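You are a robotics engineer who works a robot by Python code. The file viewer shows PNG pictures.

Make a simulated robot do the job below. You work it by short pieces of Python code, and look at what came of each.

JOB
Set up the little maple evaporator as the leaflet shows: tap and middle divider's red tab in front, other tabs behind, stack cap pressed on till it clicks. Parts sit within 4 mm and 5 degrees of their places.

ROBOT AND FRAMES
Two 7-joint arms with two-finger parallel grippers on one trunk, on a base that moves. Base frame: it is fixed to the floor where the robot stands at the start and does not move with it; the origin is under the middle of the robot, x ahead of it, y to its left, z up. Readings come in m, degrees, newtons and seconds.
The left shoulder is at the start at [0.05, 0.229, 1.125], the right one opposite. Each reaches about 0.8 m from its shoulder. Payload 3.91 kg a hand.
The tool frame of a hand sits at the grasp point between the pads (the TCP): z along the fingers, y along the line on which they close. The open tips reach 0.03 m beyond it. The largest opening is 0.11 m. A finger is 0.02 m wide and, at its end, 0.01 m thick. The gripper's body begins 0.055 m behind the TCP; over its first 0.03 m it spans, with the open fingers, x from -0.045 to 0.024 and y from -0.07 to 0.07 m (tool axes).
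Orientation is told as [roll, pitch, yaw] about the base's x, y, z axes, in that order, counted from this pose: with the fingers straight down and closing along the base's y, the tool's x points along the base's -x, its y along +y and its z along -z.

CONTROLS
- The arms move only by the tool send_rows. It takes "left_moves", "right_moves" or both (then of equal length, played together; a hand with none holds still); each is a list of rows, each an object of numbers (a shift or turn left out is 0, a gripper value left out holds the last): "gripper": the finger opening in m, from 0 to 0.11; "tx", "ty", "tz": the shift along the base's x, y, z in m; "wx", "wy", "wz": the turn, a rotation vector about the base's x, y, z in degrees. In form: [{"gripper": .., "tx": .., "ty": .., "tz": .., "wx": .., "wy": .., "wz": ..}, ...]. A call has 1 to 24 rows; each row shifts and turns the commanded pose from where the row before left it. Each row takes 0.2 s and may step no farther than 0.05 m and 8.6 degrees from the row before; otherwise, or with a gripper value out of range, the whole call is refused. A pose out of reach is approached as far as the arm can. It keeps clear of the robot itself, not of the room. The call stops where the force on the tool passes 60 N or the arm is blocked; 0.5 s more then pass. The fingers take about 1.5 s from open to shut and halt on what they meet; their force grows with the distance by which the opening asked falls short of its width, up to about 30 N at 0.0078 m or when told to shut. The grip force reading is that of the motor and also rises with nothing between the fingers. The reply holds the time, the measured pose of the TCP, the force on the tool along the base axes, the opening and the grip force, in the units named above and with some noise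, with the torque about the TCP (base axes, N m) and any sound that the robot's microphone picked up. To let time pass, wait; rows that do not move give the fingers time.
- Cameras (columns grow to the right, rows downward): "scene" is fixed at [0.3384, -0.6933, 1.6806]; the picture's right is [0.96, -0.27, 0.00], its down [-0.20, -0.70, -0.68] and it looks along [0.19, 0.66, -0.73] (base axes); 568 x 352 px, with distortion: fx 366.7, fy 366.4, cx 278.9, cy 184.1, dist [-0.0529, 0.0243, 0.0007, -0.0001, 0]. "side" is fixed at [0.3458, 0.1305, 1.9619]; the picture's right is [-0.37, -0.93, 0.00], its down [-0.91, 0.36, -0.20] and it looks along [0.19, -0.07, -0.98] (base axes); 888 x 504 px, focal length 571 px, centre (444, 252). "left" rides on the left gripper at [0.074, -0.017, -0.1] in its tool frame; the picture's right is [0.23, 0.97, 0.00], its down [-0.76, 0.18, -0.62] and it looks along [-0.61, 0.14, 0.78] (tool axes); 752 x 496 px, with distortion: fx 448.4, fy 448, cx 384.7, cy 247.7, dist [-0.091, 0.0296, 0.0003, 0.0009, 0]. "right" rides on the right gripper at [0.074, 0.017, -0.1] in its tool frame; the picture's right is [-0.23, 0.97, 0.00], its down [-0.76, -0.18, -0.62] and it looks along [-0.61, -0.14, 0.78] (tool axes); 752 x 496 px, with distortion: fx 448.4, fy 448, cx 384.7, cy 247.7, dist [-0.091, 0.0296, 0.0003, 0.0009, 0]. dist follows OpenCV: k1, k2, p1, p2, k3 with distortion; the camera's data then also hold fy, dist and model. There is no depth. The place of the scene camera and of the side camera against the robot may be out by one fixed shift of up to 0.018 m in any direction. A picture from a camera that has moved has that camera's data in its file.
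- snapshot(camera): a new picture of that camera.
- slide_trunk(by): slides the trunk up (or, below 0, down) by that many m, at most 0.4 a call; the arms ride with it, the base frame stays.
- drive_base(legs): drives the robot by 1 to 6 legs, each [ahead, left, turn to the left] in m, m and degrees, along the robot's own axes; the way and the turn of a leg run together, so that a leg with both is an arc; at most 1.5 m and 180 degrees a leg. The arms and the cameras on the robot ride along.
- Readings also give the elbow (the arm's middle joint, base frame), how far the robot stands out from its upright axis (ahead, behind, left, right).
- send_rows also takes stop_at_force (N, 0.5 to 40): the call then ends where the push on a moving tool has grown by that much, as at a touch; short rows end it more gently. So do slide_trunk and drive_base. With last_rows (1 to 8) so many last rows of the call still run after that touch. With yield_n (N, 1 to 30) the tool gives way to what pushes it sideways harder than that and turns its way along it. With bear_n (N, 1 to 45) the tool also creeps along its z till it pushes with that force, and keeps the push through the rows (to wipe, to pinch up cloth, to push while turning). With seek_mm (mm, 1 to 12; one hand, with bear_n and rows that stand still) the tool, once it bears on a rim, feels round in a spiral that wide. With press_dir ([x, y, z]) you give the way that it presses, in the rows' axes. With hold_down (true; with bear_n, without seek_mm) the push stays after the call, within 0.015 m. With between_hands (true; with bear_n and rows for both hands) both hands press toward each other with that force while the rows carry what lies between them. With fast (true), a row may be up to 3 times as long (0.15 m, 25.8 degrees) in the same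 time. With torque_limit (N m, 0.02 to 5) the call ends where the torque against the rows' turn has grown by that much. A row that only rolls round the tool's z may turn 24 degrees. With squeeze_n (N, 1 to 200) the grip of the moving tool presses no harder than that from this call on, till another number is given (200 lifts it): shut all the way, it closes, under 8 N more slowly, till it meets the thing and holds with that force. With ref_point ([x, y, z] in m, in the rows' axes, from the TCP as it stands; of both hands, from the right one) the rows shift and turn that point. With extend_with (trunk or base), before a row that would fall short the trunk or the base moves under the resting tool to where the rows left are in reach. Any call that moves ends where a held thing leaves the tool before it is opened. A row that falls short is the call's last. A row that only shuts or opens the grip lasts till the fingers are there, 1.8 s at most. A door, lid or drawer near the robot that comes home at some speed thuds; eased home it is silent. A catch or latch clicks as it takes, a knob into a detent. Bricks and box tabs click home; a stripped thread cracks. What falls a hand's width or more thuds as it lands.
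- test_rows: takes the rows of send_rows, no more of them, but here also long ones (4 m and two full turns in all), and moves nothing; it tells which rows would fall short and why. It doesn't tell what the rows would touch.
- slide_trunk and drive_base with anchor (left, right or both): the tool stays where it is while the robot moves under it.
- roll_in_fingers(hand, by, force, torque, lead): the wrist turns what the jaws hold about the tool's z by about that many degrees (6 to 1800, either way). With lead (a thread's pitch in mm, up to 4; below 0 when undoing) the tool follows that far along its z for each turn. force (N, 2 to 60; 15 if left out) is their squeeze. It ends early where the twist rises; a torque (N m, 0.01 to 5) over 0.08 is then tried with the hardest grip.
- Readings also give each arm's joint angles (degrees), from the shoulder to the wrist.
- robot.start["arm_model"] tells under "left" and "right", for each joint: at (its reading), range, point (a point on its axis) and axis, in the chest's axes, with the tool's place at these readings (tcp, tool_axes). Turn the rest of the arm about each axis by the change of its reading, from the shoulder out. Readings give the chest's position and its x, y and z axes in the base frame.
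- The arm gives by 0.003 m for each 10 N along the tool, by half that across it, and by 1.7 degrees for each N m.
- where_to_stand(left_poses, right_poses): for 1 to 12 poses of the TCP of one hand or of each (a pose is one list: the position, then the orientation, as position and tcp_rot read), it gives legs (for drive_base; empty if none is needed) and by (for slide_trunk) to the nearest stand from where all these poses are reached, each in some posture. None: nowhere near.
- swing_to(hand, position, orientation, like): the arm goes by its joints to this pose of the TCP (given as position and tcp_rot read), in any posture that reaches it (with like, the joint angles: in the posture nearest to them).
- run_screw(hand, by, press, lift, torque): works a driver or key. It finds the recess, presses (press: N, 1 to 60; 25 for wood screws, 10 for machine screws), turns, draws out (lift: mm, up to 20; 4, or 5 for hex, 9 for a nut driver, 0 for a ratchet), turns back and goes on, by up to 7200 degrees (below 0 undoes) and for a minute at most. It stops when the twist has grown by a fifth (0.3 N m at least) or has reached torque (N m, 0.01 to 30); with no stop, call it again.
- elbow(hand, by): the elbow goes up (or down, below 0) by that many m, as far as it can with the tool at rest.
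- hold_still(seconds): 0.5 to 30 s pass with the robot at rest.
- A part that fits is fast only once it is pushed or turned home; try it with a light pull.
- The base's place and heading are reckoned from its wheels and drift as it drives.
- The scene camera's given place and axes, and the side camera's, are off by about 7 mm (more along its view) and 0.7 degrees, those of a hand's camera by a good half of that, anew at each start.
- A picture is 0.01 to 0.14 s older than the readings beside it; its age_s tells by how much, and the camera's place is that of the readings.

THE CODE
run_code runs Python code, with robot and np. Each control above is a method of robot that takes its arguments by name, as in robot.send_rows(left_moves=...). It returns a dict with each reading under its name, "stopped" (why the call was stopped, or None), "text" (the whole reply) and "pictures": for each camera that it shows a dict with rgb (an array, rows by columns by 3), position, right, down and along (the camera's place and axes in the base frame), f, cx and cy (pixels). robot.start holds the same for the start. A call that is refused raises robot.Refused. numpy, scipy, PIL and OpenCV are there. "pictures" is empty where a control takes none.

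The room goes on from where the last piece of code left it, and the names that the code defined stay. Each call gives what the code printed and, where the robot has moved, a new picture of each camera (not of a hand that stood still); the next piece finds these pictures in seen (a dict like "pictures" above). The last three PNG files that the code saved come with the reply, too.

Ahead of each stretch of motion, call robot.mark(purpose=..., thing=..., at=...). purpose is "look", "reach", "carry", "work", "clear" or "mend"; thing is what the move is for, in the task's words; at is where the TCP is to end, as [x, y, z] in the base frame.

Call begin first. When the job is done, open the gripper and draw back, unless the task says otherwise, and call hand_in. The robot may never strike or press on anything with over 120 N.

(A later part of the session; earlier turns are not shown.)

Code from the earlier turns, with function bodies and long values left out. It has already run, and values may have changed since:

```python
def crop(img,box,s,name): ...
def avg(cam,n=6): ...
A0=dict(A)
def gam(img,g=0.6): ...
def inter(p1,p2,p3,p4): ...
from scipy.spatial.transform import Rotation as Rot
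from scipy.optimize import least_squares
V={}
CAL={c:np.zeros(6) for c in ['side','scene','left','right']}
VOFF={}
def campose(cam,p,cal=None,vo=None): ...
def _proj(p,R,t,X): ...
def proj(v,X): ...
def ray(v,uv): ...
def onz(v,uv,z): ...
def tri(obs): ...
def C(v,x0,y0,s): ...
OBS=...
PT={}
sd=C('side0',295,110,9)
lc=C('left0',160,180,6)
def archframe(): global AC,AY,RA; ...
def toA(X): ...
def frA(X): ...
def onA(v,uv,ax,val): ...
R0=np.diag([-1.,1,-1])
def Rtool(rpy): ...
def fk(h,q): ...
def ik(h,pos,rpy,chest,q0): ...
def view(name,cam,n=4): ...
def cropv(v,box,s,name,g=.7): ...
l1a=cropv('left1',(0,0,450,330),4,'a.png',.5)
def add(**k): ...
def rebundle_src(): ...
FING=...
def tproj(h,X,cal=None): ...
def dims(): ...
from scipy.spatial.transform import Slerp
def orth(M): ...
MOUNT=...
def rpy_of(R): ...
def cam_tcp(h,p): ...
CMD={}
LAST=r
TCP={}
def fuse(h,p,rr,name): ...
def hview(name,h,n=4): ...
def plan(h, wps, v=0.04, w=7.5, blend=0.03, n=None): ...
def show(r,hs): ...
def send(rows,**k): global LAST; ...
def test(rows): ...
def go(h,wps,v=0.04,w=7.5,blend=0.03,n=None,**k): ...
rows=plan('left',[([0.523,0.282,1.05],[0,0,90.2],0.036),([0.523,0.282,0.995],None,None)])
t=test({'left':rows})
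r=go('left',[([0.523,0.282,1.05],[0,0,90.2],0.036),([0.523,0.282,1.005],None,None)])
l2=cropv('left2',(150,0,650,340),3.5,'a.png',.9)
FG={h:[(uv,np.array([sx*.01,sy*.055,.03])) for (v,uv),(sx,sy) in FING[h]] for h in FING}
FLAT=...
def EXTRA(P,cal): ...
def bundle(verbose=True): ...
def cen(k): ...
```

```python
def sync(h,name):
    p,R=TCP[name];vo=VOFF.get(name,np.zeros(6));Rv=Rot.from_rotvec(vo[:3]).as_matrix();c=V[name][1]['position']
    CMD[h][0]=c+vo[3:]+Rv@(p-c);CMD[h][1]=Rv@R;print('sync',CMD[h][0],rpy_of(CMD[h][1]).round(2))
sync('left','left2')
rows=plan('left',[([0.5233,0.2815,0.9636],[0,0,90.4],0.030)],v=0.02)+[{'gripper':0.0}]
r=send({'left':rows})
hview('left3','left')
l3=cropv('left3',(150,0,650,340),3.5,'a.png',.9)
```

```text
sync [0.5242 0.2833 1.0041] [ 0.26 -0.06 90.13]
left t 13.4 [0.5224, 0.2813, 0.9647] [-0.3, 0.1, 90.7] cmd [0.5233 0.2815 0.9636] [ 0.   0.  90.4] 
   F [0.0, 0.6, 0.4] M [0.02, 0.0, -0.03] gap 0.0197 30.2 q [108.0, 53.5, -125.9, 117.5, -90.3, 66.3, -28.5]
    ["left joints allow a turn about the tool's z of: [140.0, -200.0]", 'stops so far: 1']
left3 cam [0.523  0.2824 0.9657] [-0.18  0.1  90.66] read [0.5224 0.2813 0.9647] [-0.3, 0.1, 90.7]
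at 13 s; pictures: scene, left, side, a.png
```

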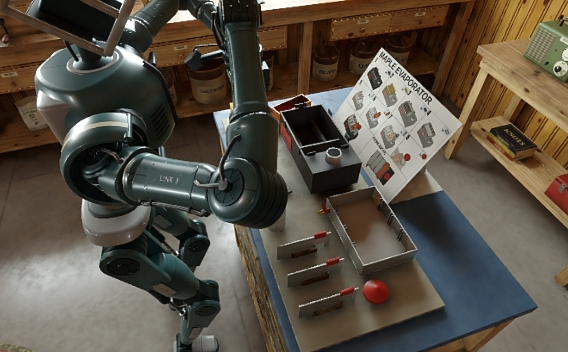

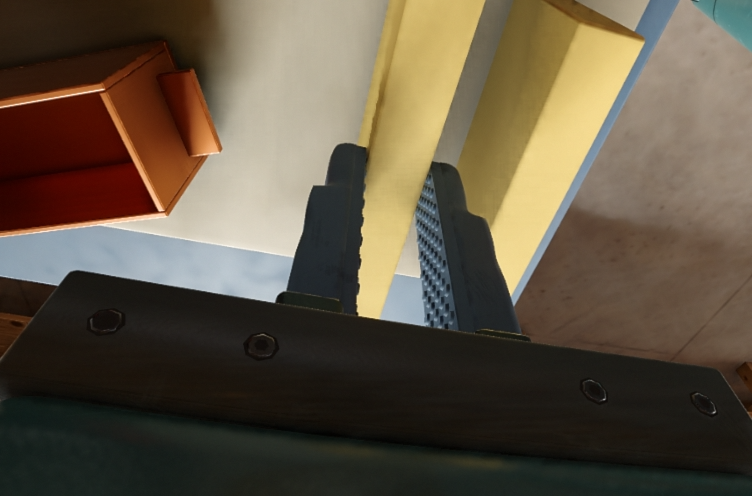

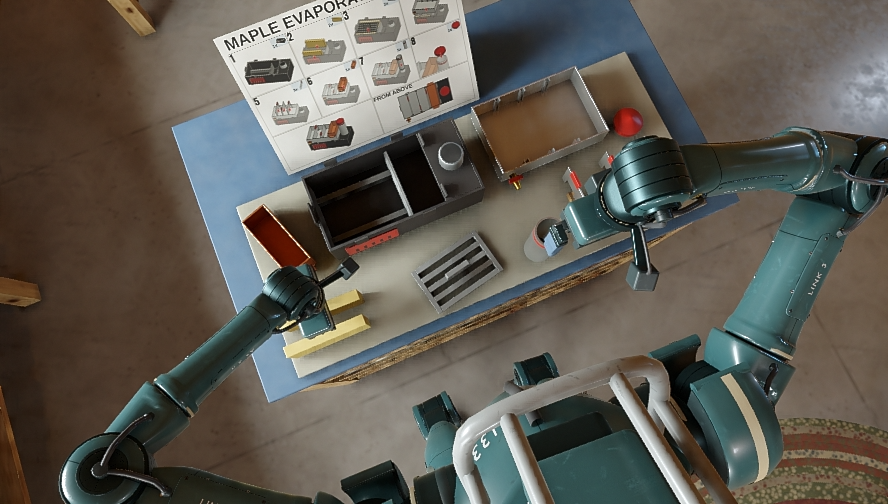

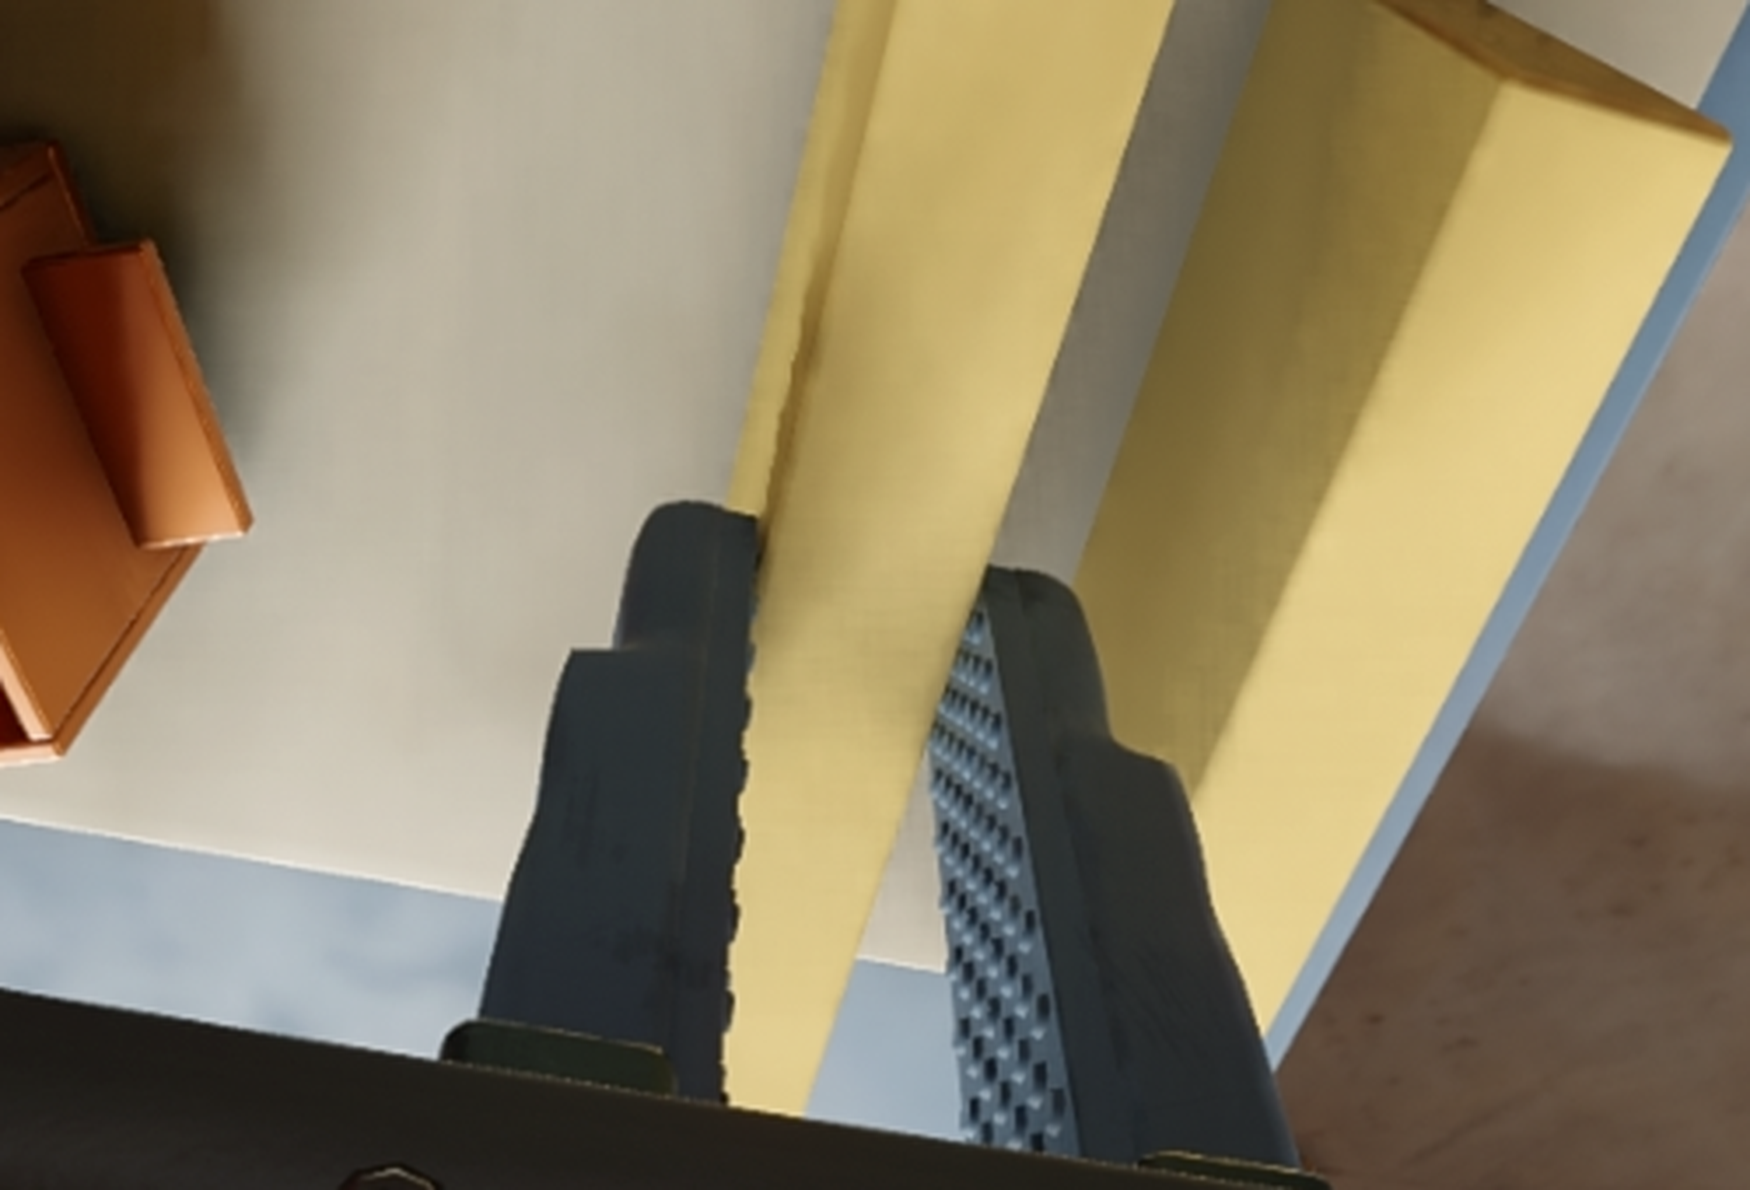

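```python
add(b1FR=l3(1735,148),b1BR=l3(1503,80),hFL=l3(63,757))
def pnp(v,obs,sig=(0.08,.0006)):
    cam,p=V[v];X=np.array([PT[n] if isinstance(n,str) else n for n,_ in obs]);U=np.array([o[1] for _,o in obs])
    def f(x):
        R,t=campose(cam,p,None,x);return np.r_[((_proj(p,R,t,X)-U)/.6).ravel(),x/np.r_[[np.radians(sig[0])]*3,[sig[1]]*3]]
    s=least_squares(f,np.zeros(6),x_scale=1e-3);VOFF[v]=s.x;print('pnp',np.degrees(s.x[:3]).round(2),(s.x[3:]*1e3).round(1),(s.fun[:-6]*.6).round(1))
pnp('left3',[('b1FR',l3(1735,148)),('b1BR',l3(1503,80)),('hFL',l3(63,757))])
def actual(name):
    p,R=TCP[name];vo=VOFF.get(name,np.zeros(6));Rv=Rot.from_rotvec(vo[:3]).as_matrix();c=V[name][1]['position']
    return c+vo[3:]+Rv@(p-c),Rv@R
pg,Rg=actual('left3');print(pg,rpy_of(Rg));BR=Rg.T@(cen('b2')-pg);print('brick top centre in tool',BR)
robot.mark(purpose='carry',thing='first fire brick',at=[0.743,0.149,1.0])
r=go('left',[(CMD['left'][0]+[0,0,0.02],None,None)],v=0.015)
hview('left4','left')
l4=cropv('left4',(150,0,650,340),3.5,'a.png',.9)
```

```text
pnp [-0.04  0.    0.02] [-0.7 -1.  -0. ] [-0.9 -1.5  1.3  1.3 -0.2 -0.1]
[0.522  0.2808 0.9651] [-0.238   0.1353 90.695 ]
brick top centre in tool [-0.0077 -0.0013  0.0245]
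left t 14.5 [0.5234, 0.2824, 0.9843] [-0.3, 0.2, 90.6] cmd [0.5233 0.2815 0.9836] [ 0.   0.  90.4] 
   F [0.1, 0.3, -3.6] M [-0.02, 0.02, -0.01] gap 0.0197 30.0 q [110.1, 54.3, -124.4, 118.1, -88.0, 68.8, -29.2]
    ["left joints allow a turn about the tool's z of: [140.0, -200.0]", 'stops so far: 1']
left4 cam [0.5222 0.2819 0.9847] [-0.29  0.17 90.61] read [0.5234 0.2824 0.9843] [-0.3, 0.2, 90.6]
at 15 s; pictures: scene, left, side, a.png
```

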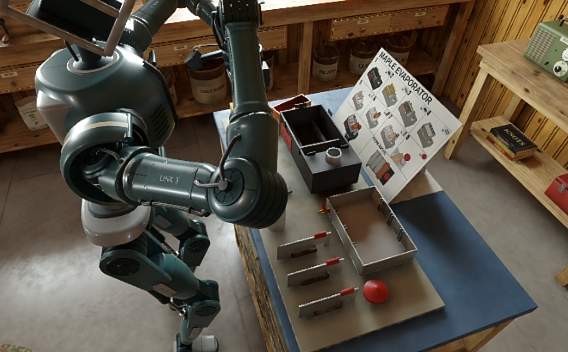

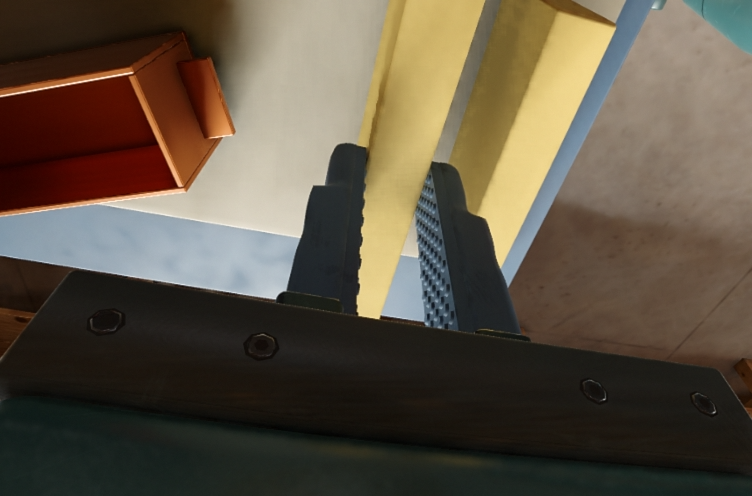

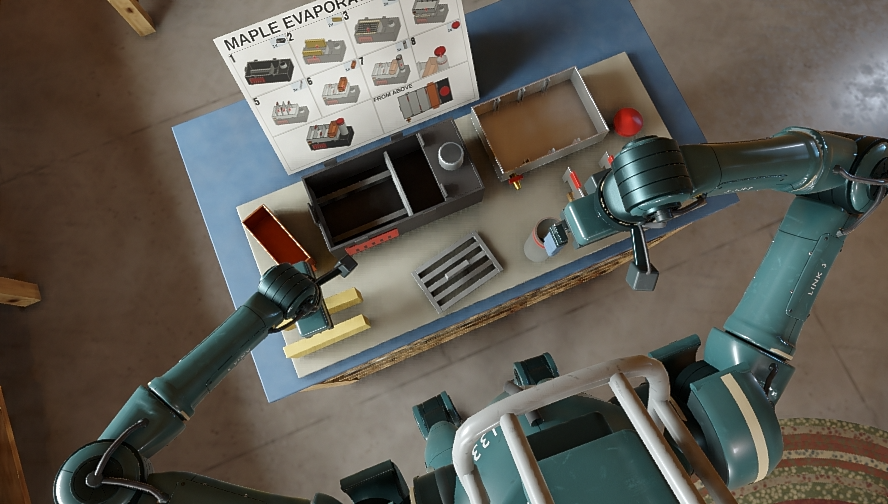

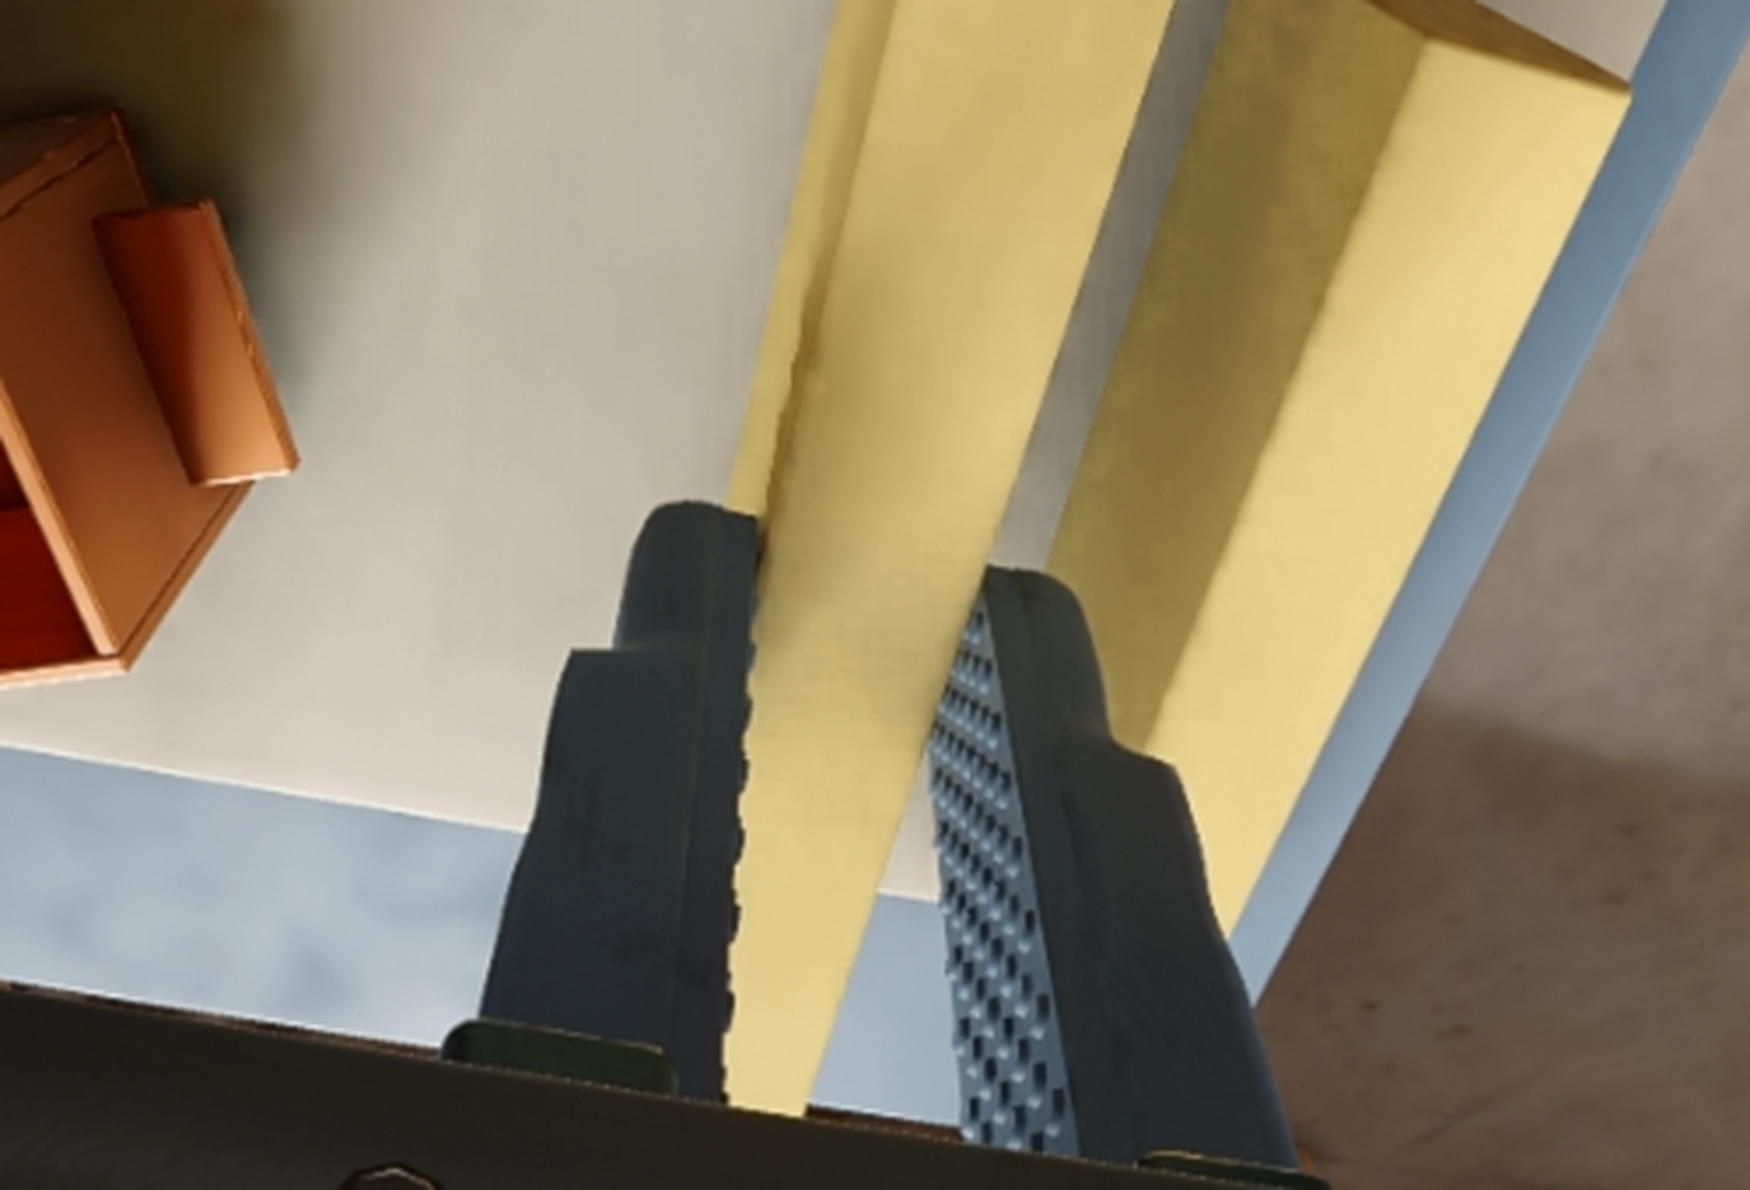

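```python
wps=[([0.527,0.278,1.10],None,None),(frA([0.056,0.062,1.10]),[0,0,91.55],None),(frA([0.056,0.062,1.074]),None,None)]
rows=plan('left',wps,v=0.03);print(len(rows),test({'left':rows})['text'])
r=send({'left':rows})
hview('left5','left');view('side5','side');view('scene5','scene')
l5=cropv('left5',(150,0,752,370),3,'a.png',.5)
s5=cropv('side5',(280,70,495,270),7,'b.png',.6)
n5=cropv('scene5',(260,50,380,200),9,'c.png',.6)
```

```text
16 every row is in reach
left t 18.1 [0.7395, 0.1483, 1.0734] [-0.2, -0.2, 91.6] cmd [0.7396 0.1479 1.074 ] [ 0.    0.   91.55] 
   F [0.2, -0.4, -3.3] M [-0.03, 0.0, -0.03] gap 0.0197 30.1 q [101.7, 9.0, -109.9, 46.2, -69.5, 85.3, -53.8]
    ["left joints allow a turn about the tool's z of: [120.0, -230.0]", 'stops so far: 1']
left5 cam [0.74   0.1486 1.0738] [-0.23 -0.07 91.63] read [0.7395 0.1483 1.0734] [-0.2, -0.2, 91.6]
at 18 s; pictures: scene, left, side, a.png, b.png, c.png
```

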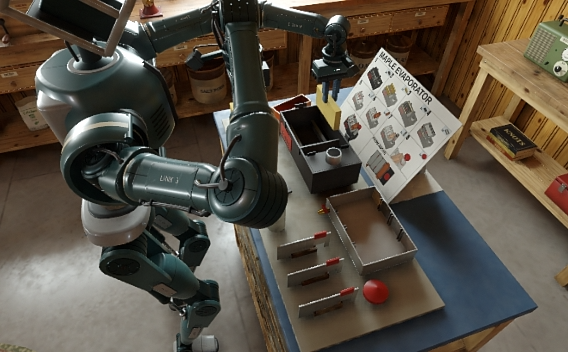

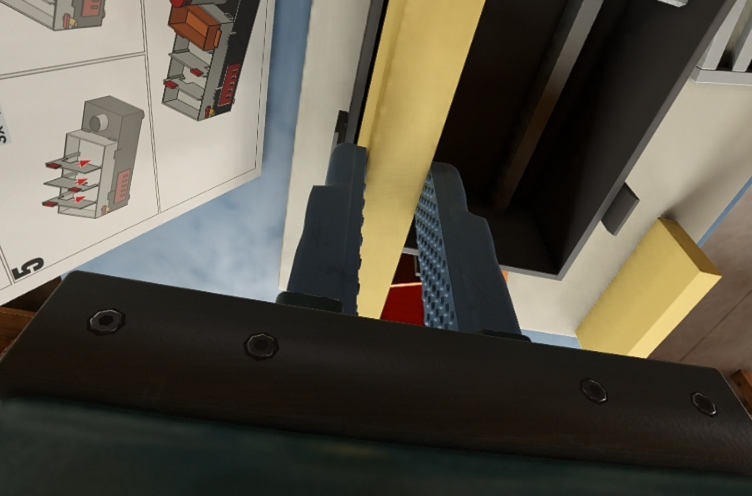

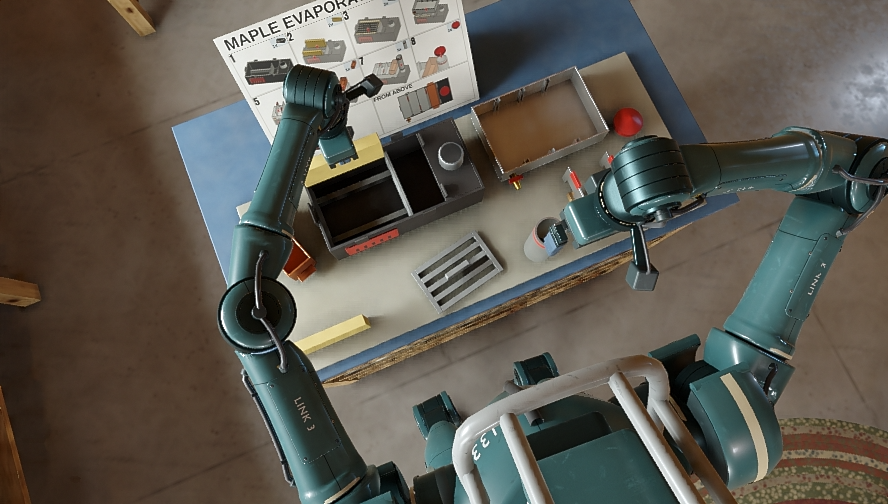

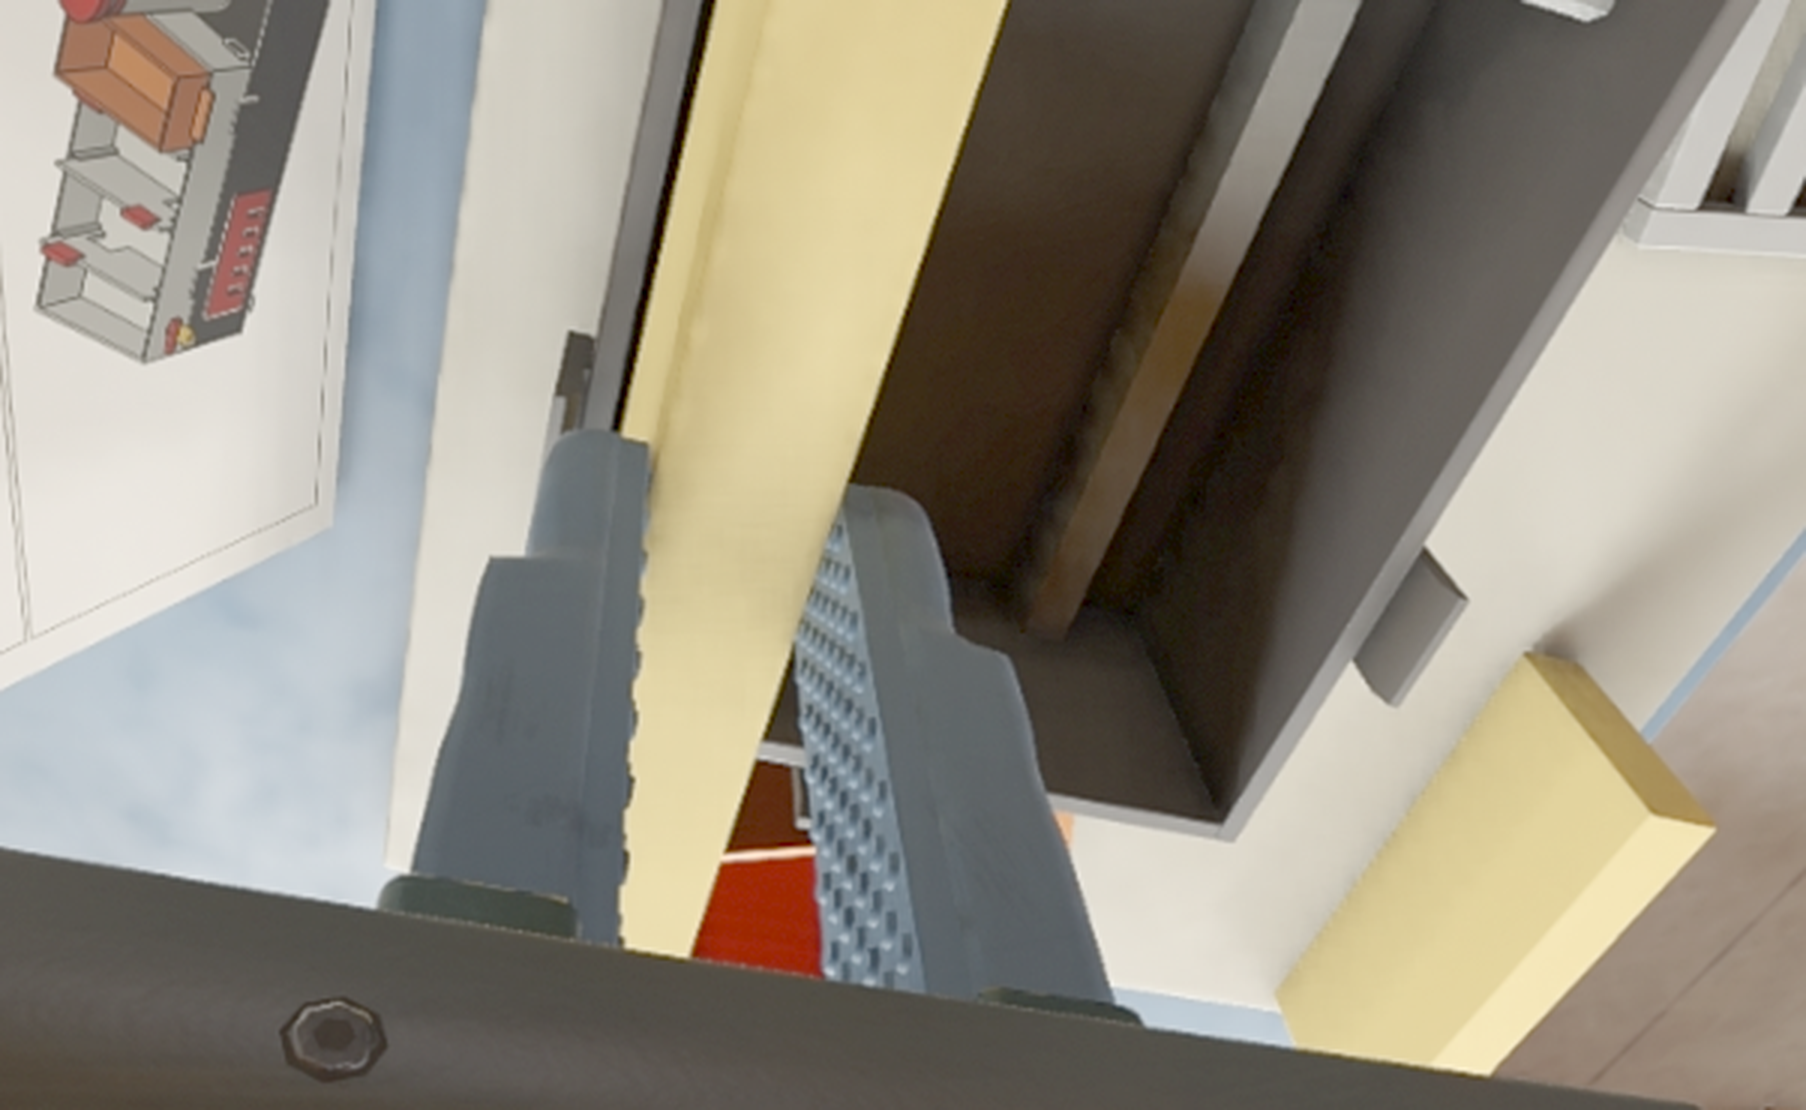

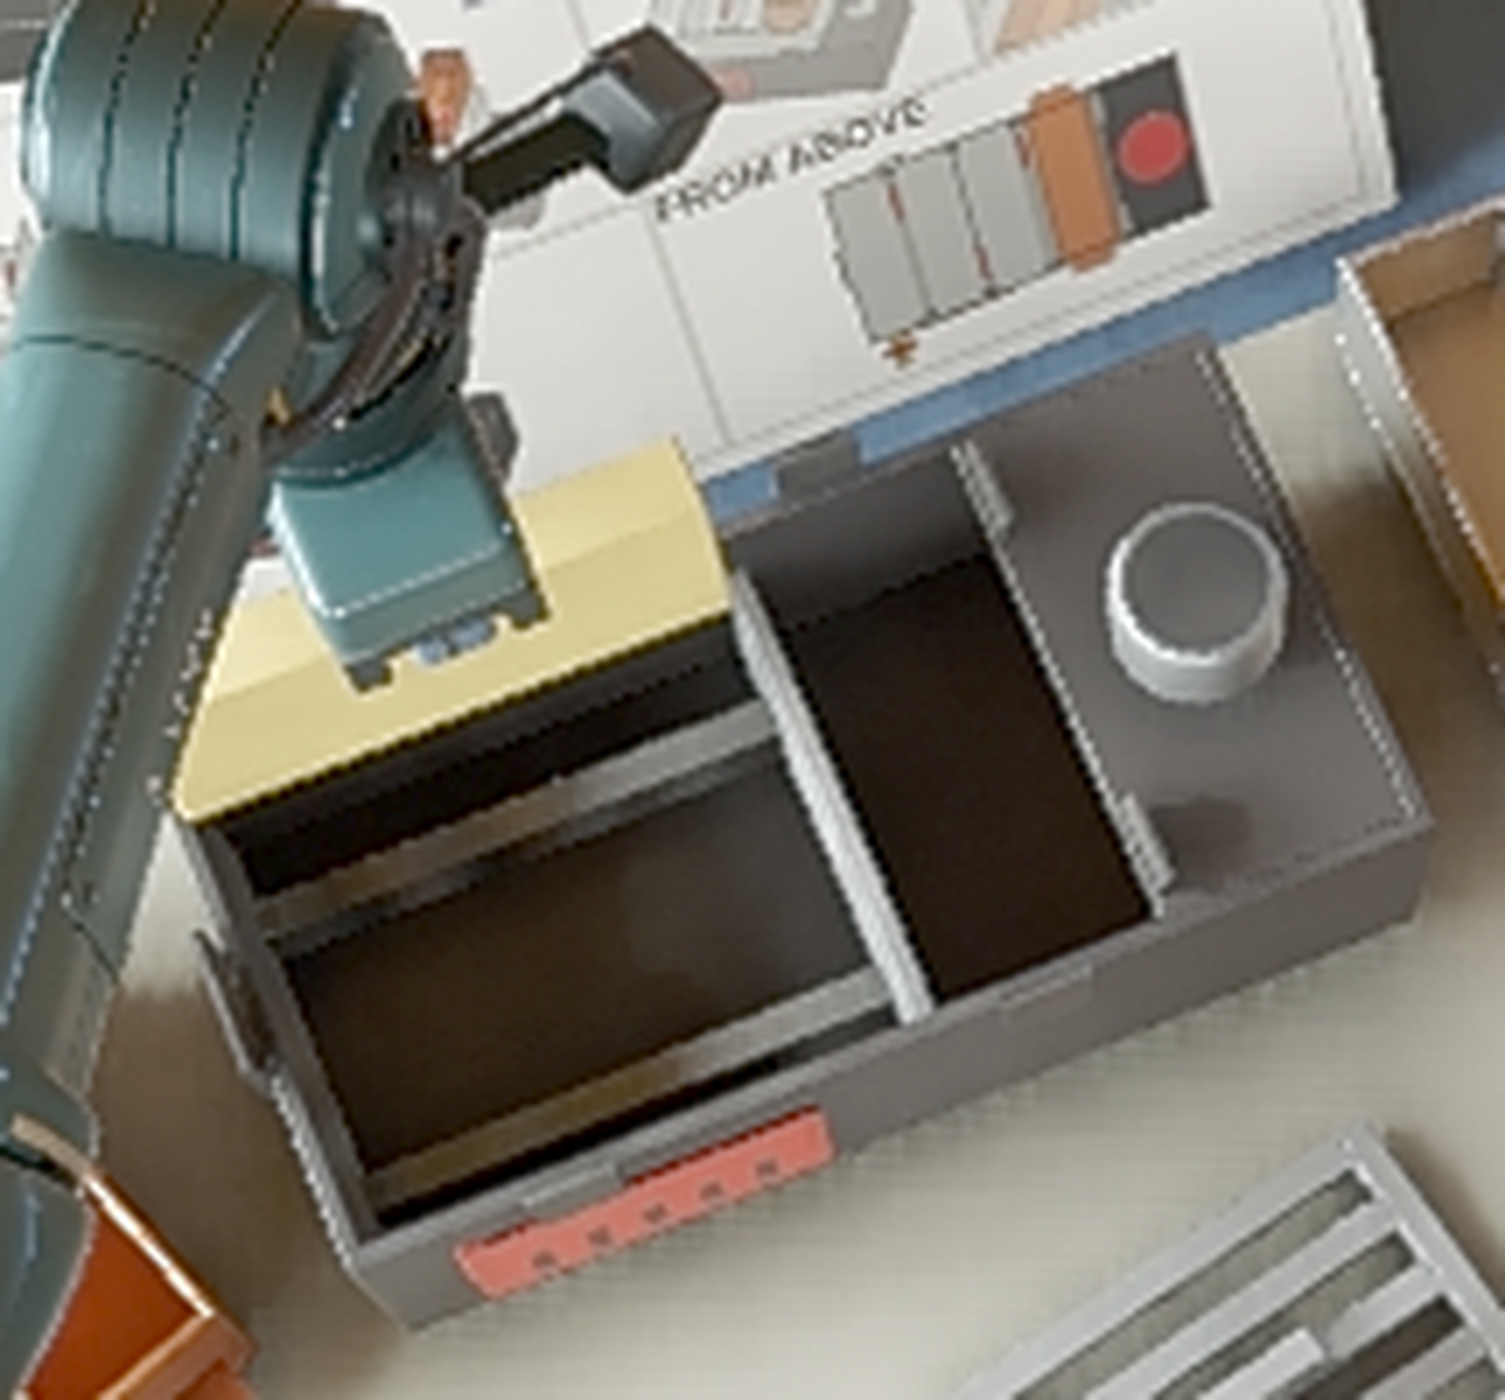

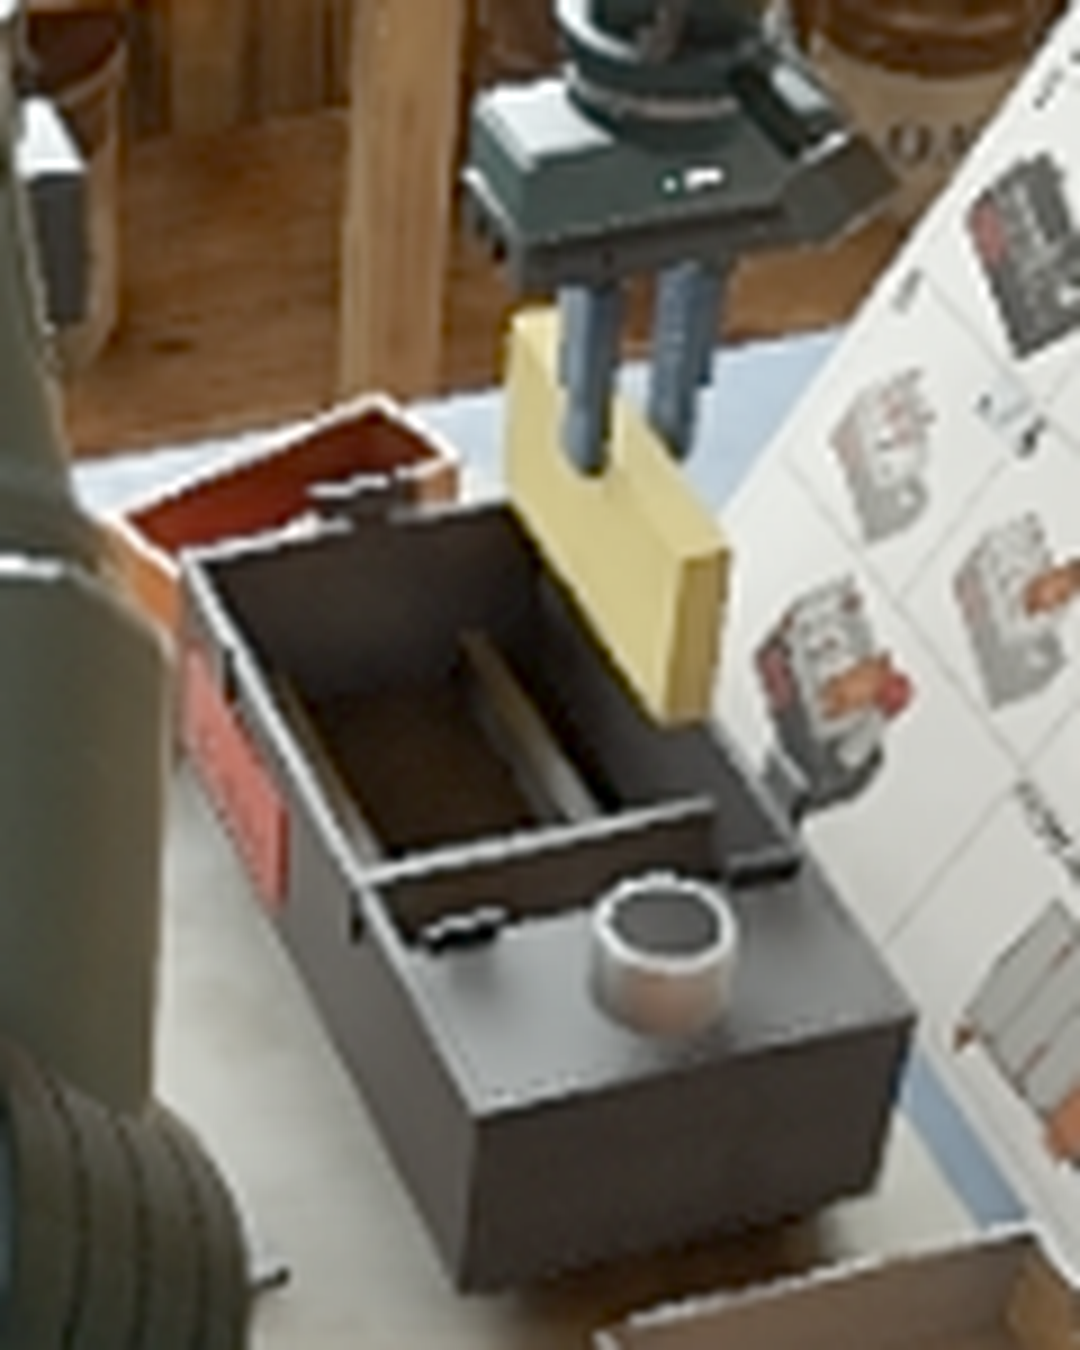

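```python
add(aFL=l5(1231,842),b1FR=l5(1718,828),b1BR=l5(1650,812),aiFL=[l5(1223,823),lc(1622,598),l1a(1697,637),sd(330,1238)],gBL=l5(1638,247))
bundle(['a','b1','r','gBL']);archframe()
p5,R5=actual('left5');print('tcp A',toA(p5),rpy_of(R5))
print('brick top centre A',toA(p5+R5@BR))
print('top FR',toA(tri([s5(697,505),n5(680,556)])),'top BR',toA(tri([s5(671,436),n5(733,546)])),'bot FR',toA(tri([s5(733,607),n5(666,727)])),'bot FL',toA(tri([s5(190,826),n5(507,492)])))
print('inner FL',toA(PT['aiFL']))
for n in ['rBfR','rBbR','rBfL','rBbL']: print(n,toA(PT[n]))
print('back wall inner',onA(*l5(700,0),2,AC[2]),onA(*l5(611,428),2,AC[2]),'outer',onA(*l5(664,0),2,AC[2]),onA(*l5(583,420),2,AC[2]))
zb=p5[2]-.0945
print('brick bottom back edge',onA(*l5(716,0),2,zb),onA(*l5(620,428),2,zb))
print('brick top front edge',onA(*l5(1009,0),2,zb+.07),onA(*l5(692,955),2,zb+.07))
print('front rail',[onA(*l5(*u),2,.91) for u in[(1300,0),(1362,0),(1026,628),(1064,638)]])
print('floor corner',onA(*l5(1136,613),0,-.069))
print('bridge',onA(*l5(1590,22),0,-.069),onA(*l5(1608,12),0,-.069),onA(*l5(1522,2),0,-.069))
print('tab back',onA(*l5(555,396),2,.983),onA(*l5(566,397),2,.983),'tab front',onA(*l5(1468,598),2,.983),onA(*l5(1397,707),2,.983))
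```

```text
side [ 0.25 -0.27 -0.13] [15.2  4.   7.8]
scene [-0.53  0.04 -0.01] [  0.1   8.2 -21.9]
left [ 0.03 -0.05  0.12] [-2.6  1.  -0.9]
right [-0.09  0.31 -0.36] [-1.6  0.4  2.7]
  left0 [-0.01  0.01 -0.06] [-1.5 -1.2  0.3]
  left1 [ 0.02 -0.01  0.04] [0.2 0.4 0. ]
  left2 [-0.03  0.01 -0.1 ] [ 0.1 -0.  -0.4]
  left3 [-0.02  0.    0.04] [-0.2 -0.6 -0.2]
  left5 [ 0.01 -0.    0.02] [ 0.1 -0.1  0.1]
  right0 [ 0.01 -0.01 -0.06] [-1.2 -0.8  0.1]
  right1 [0.01 0.01 0.03] [-0.1  0.4  0.1]
b1FR [0.4673 0.2195 0.9405] [0.3, 0.3, 0.2, 0.4, 0.3, 0.1]
b1BR [0.4871 0.2201 0.94  ] [0.1, 0.3, 0.7, 0.1, 0.6]
b1FL [0.4626 0.3677 0.9405] [0.3, 0.4, 0.3, 0.1]
b1BL [0.4824 0.3684 0.9405] [0.2, 0.7, 0.6, 0.2, 0.2]
b1FRb [0.4672 0.2198 0.8715] [0.2, 0.1]
aFL [0.6067 0.232  0.9699] [1.4, 0.4, 0.6, 0.3, 0.1]
aBL [0.7549 0.2358 0.9699] [0.2, 0.7, 0.2]
aFR [ 0.6153 -0.0667  0.9699] [0.5, 0.2, 0.2, 0.1]
aBR [ 0.763  -0.0623  0.97  ] [0.3, 0.3, 0.2]
aFLb [0.606  0.2315 0.8876] [0.2, 0.3, 0.1, 0.3]
aFRb [ 0.6147 -0.0666  0.8878] [0.3, 0.2, 0.3, 0.4, 0.3]
gBL [0.5352 0.1127 0.8782] [1.0, 0.3, 0.1, 1.6, 0.5, 0.4, 0.5]
rBfR [0.7214 0.0795 0.9116] [0.4, 0.6, 0.1]
rBbR [0.7335 0.0799 0.9097] [0.7, 0.7, 0.2]
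rBfL [0.7179 0.2293 0.91  ] [0.2, 0.2, 0.1]
rBbL [0.73   0.2306 0.9076] [0.5, 0.9, 0.8]
aiFL [0.6116 0.2268 0.9708] [0.1, 0.2, 0.4, 0.1]
arch [0.685  0.0847 0.9699] 1.6123599079401743
tcp A [0.0566 0.0621 1.0737] [-0.2214 -0.1462 91.6335]
brick top centre A [0.058  0.0698 1.0492]
top FR [ 0.0475 -0.003   1.0497] top BR [ 0.066  -0.0037  1.0503] bot FR [ 0.0492 -0.0048  0.9794] bot FL [0.0513 0.1454 0.9737]
inner FL [-0.0693  0.1441  0.9708]
rBfR [ 0.0363 -0.0063  0.9116]
rBbR [ 0.0483 -0.0062  0.9097]
rBfL [0.037  0.1436 0.91  ]
rBbL [0.0491 0.1446 0.9076]
back wall inner [0.0697 0.0209 0.9699] [0.0696 0.0872 0.9699] outer [0.0746 0.022  0.9699] [0.0743 0.0868 0.9699]
brick bottom back edge [0.068  0.0189 0.9792] [0.0685 0.0824 0.9792]
brick top front edge [0.0466 0.0023 1.0492] [0.0468 0.1236 1.0492]
front rail [array([-0.0366,  0.0043,  0.91  ]), array([-0.0476,  0.0014,  0.91  ]), array([-0.0374,  0.144 ,  0.91  ]), array([-0.0474,  0.1446,  0.91  ])]
floor corner [-0.069   0.142   0.8952]
bridge [-0.069  -0.0069  0.9443] [-0.069  -0.0089  0.9474] [-0.069  -0.0061  0.9227]
tab back [0.0793 0.0776 0.983 ] [0.0776 0.0774 0.983 ] tab front [-0.0789  0.0773  0.983 ] [-0.0793  0.1014  0.983 ]
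at 18 s; pictures: none, as the robot has not moved
```

```python
c=CMD['left'][0].copy()
def dA(x,y,z): return RA@np.array([x,y,z])
r=go('left',[(c+dA(0.0003,-0.0015,-0.006),None,None),(c+dA(0.0005,-0.0015,-0.018),None,None),(c+dA(0.002,-0.001,-0.045),None,None),(c+dA(0.002,-0.001,-0.0735),None,None)],v=0.006,blend=0.003,stop_at_force=3)
hview('left6','left');view('side6','side');view('scene6','scene')
l6=cropv('left6',(150,0,752,370),3,'a.png',.5)
s6=cropv('side6',(280,70,495,270),7,'b.png',.6)
n6=cropv('scene6',(260,50,380,200),9,'c.png',.6)
print(toA(TCP['left6'][0]))
```

```text
left t 22.2 [0.7412, 0.1482, 1.0023] [-0.1, -0.2, 91.6] cmd [0.7412 0.1482 1.0023] [-0.1 -0.2 91.6] 
   F [-0.3, -0.7, -2.2] M [-0.04, 0.06, 0.0] gap 0.0197 29.8 q [95.7, 8.0, -113.5, 45.3, -70.0, 78.1, -54.0]
    ["left joints allow a turn about the tool's z of: [120.0, -230.0]", 'stops so far: 1', "stopped in row 15 (left hand): the force on the tool changed by as much as was asked; the commanded pose now lies on the row's line, as far along as the tool got"]
left6 cam [0.7415 0.1481 1.0027] [-0.23 -0.09 91.77] read [0.7412 0.1482 1.0023] [-0.1, -0.2, 91.6]
[0.0581 0.0618 1.0025]
at 22 s; pictures: scene, left, side, a.png, b.png, c.png
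```

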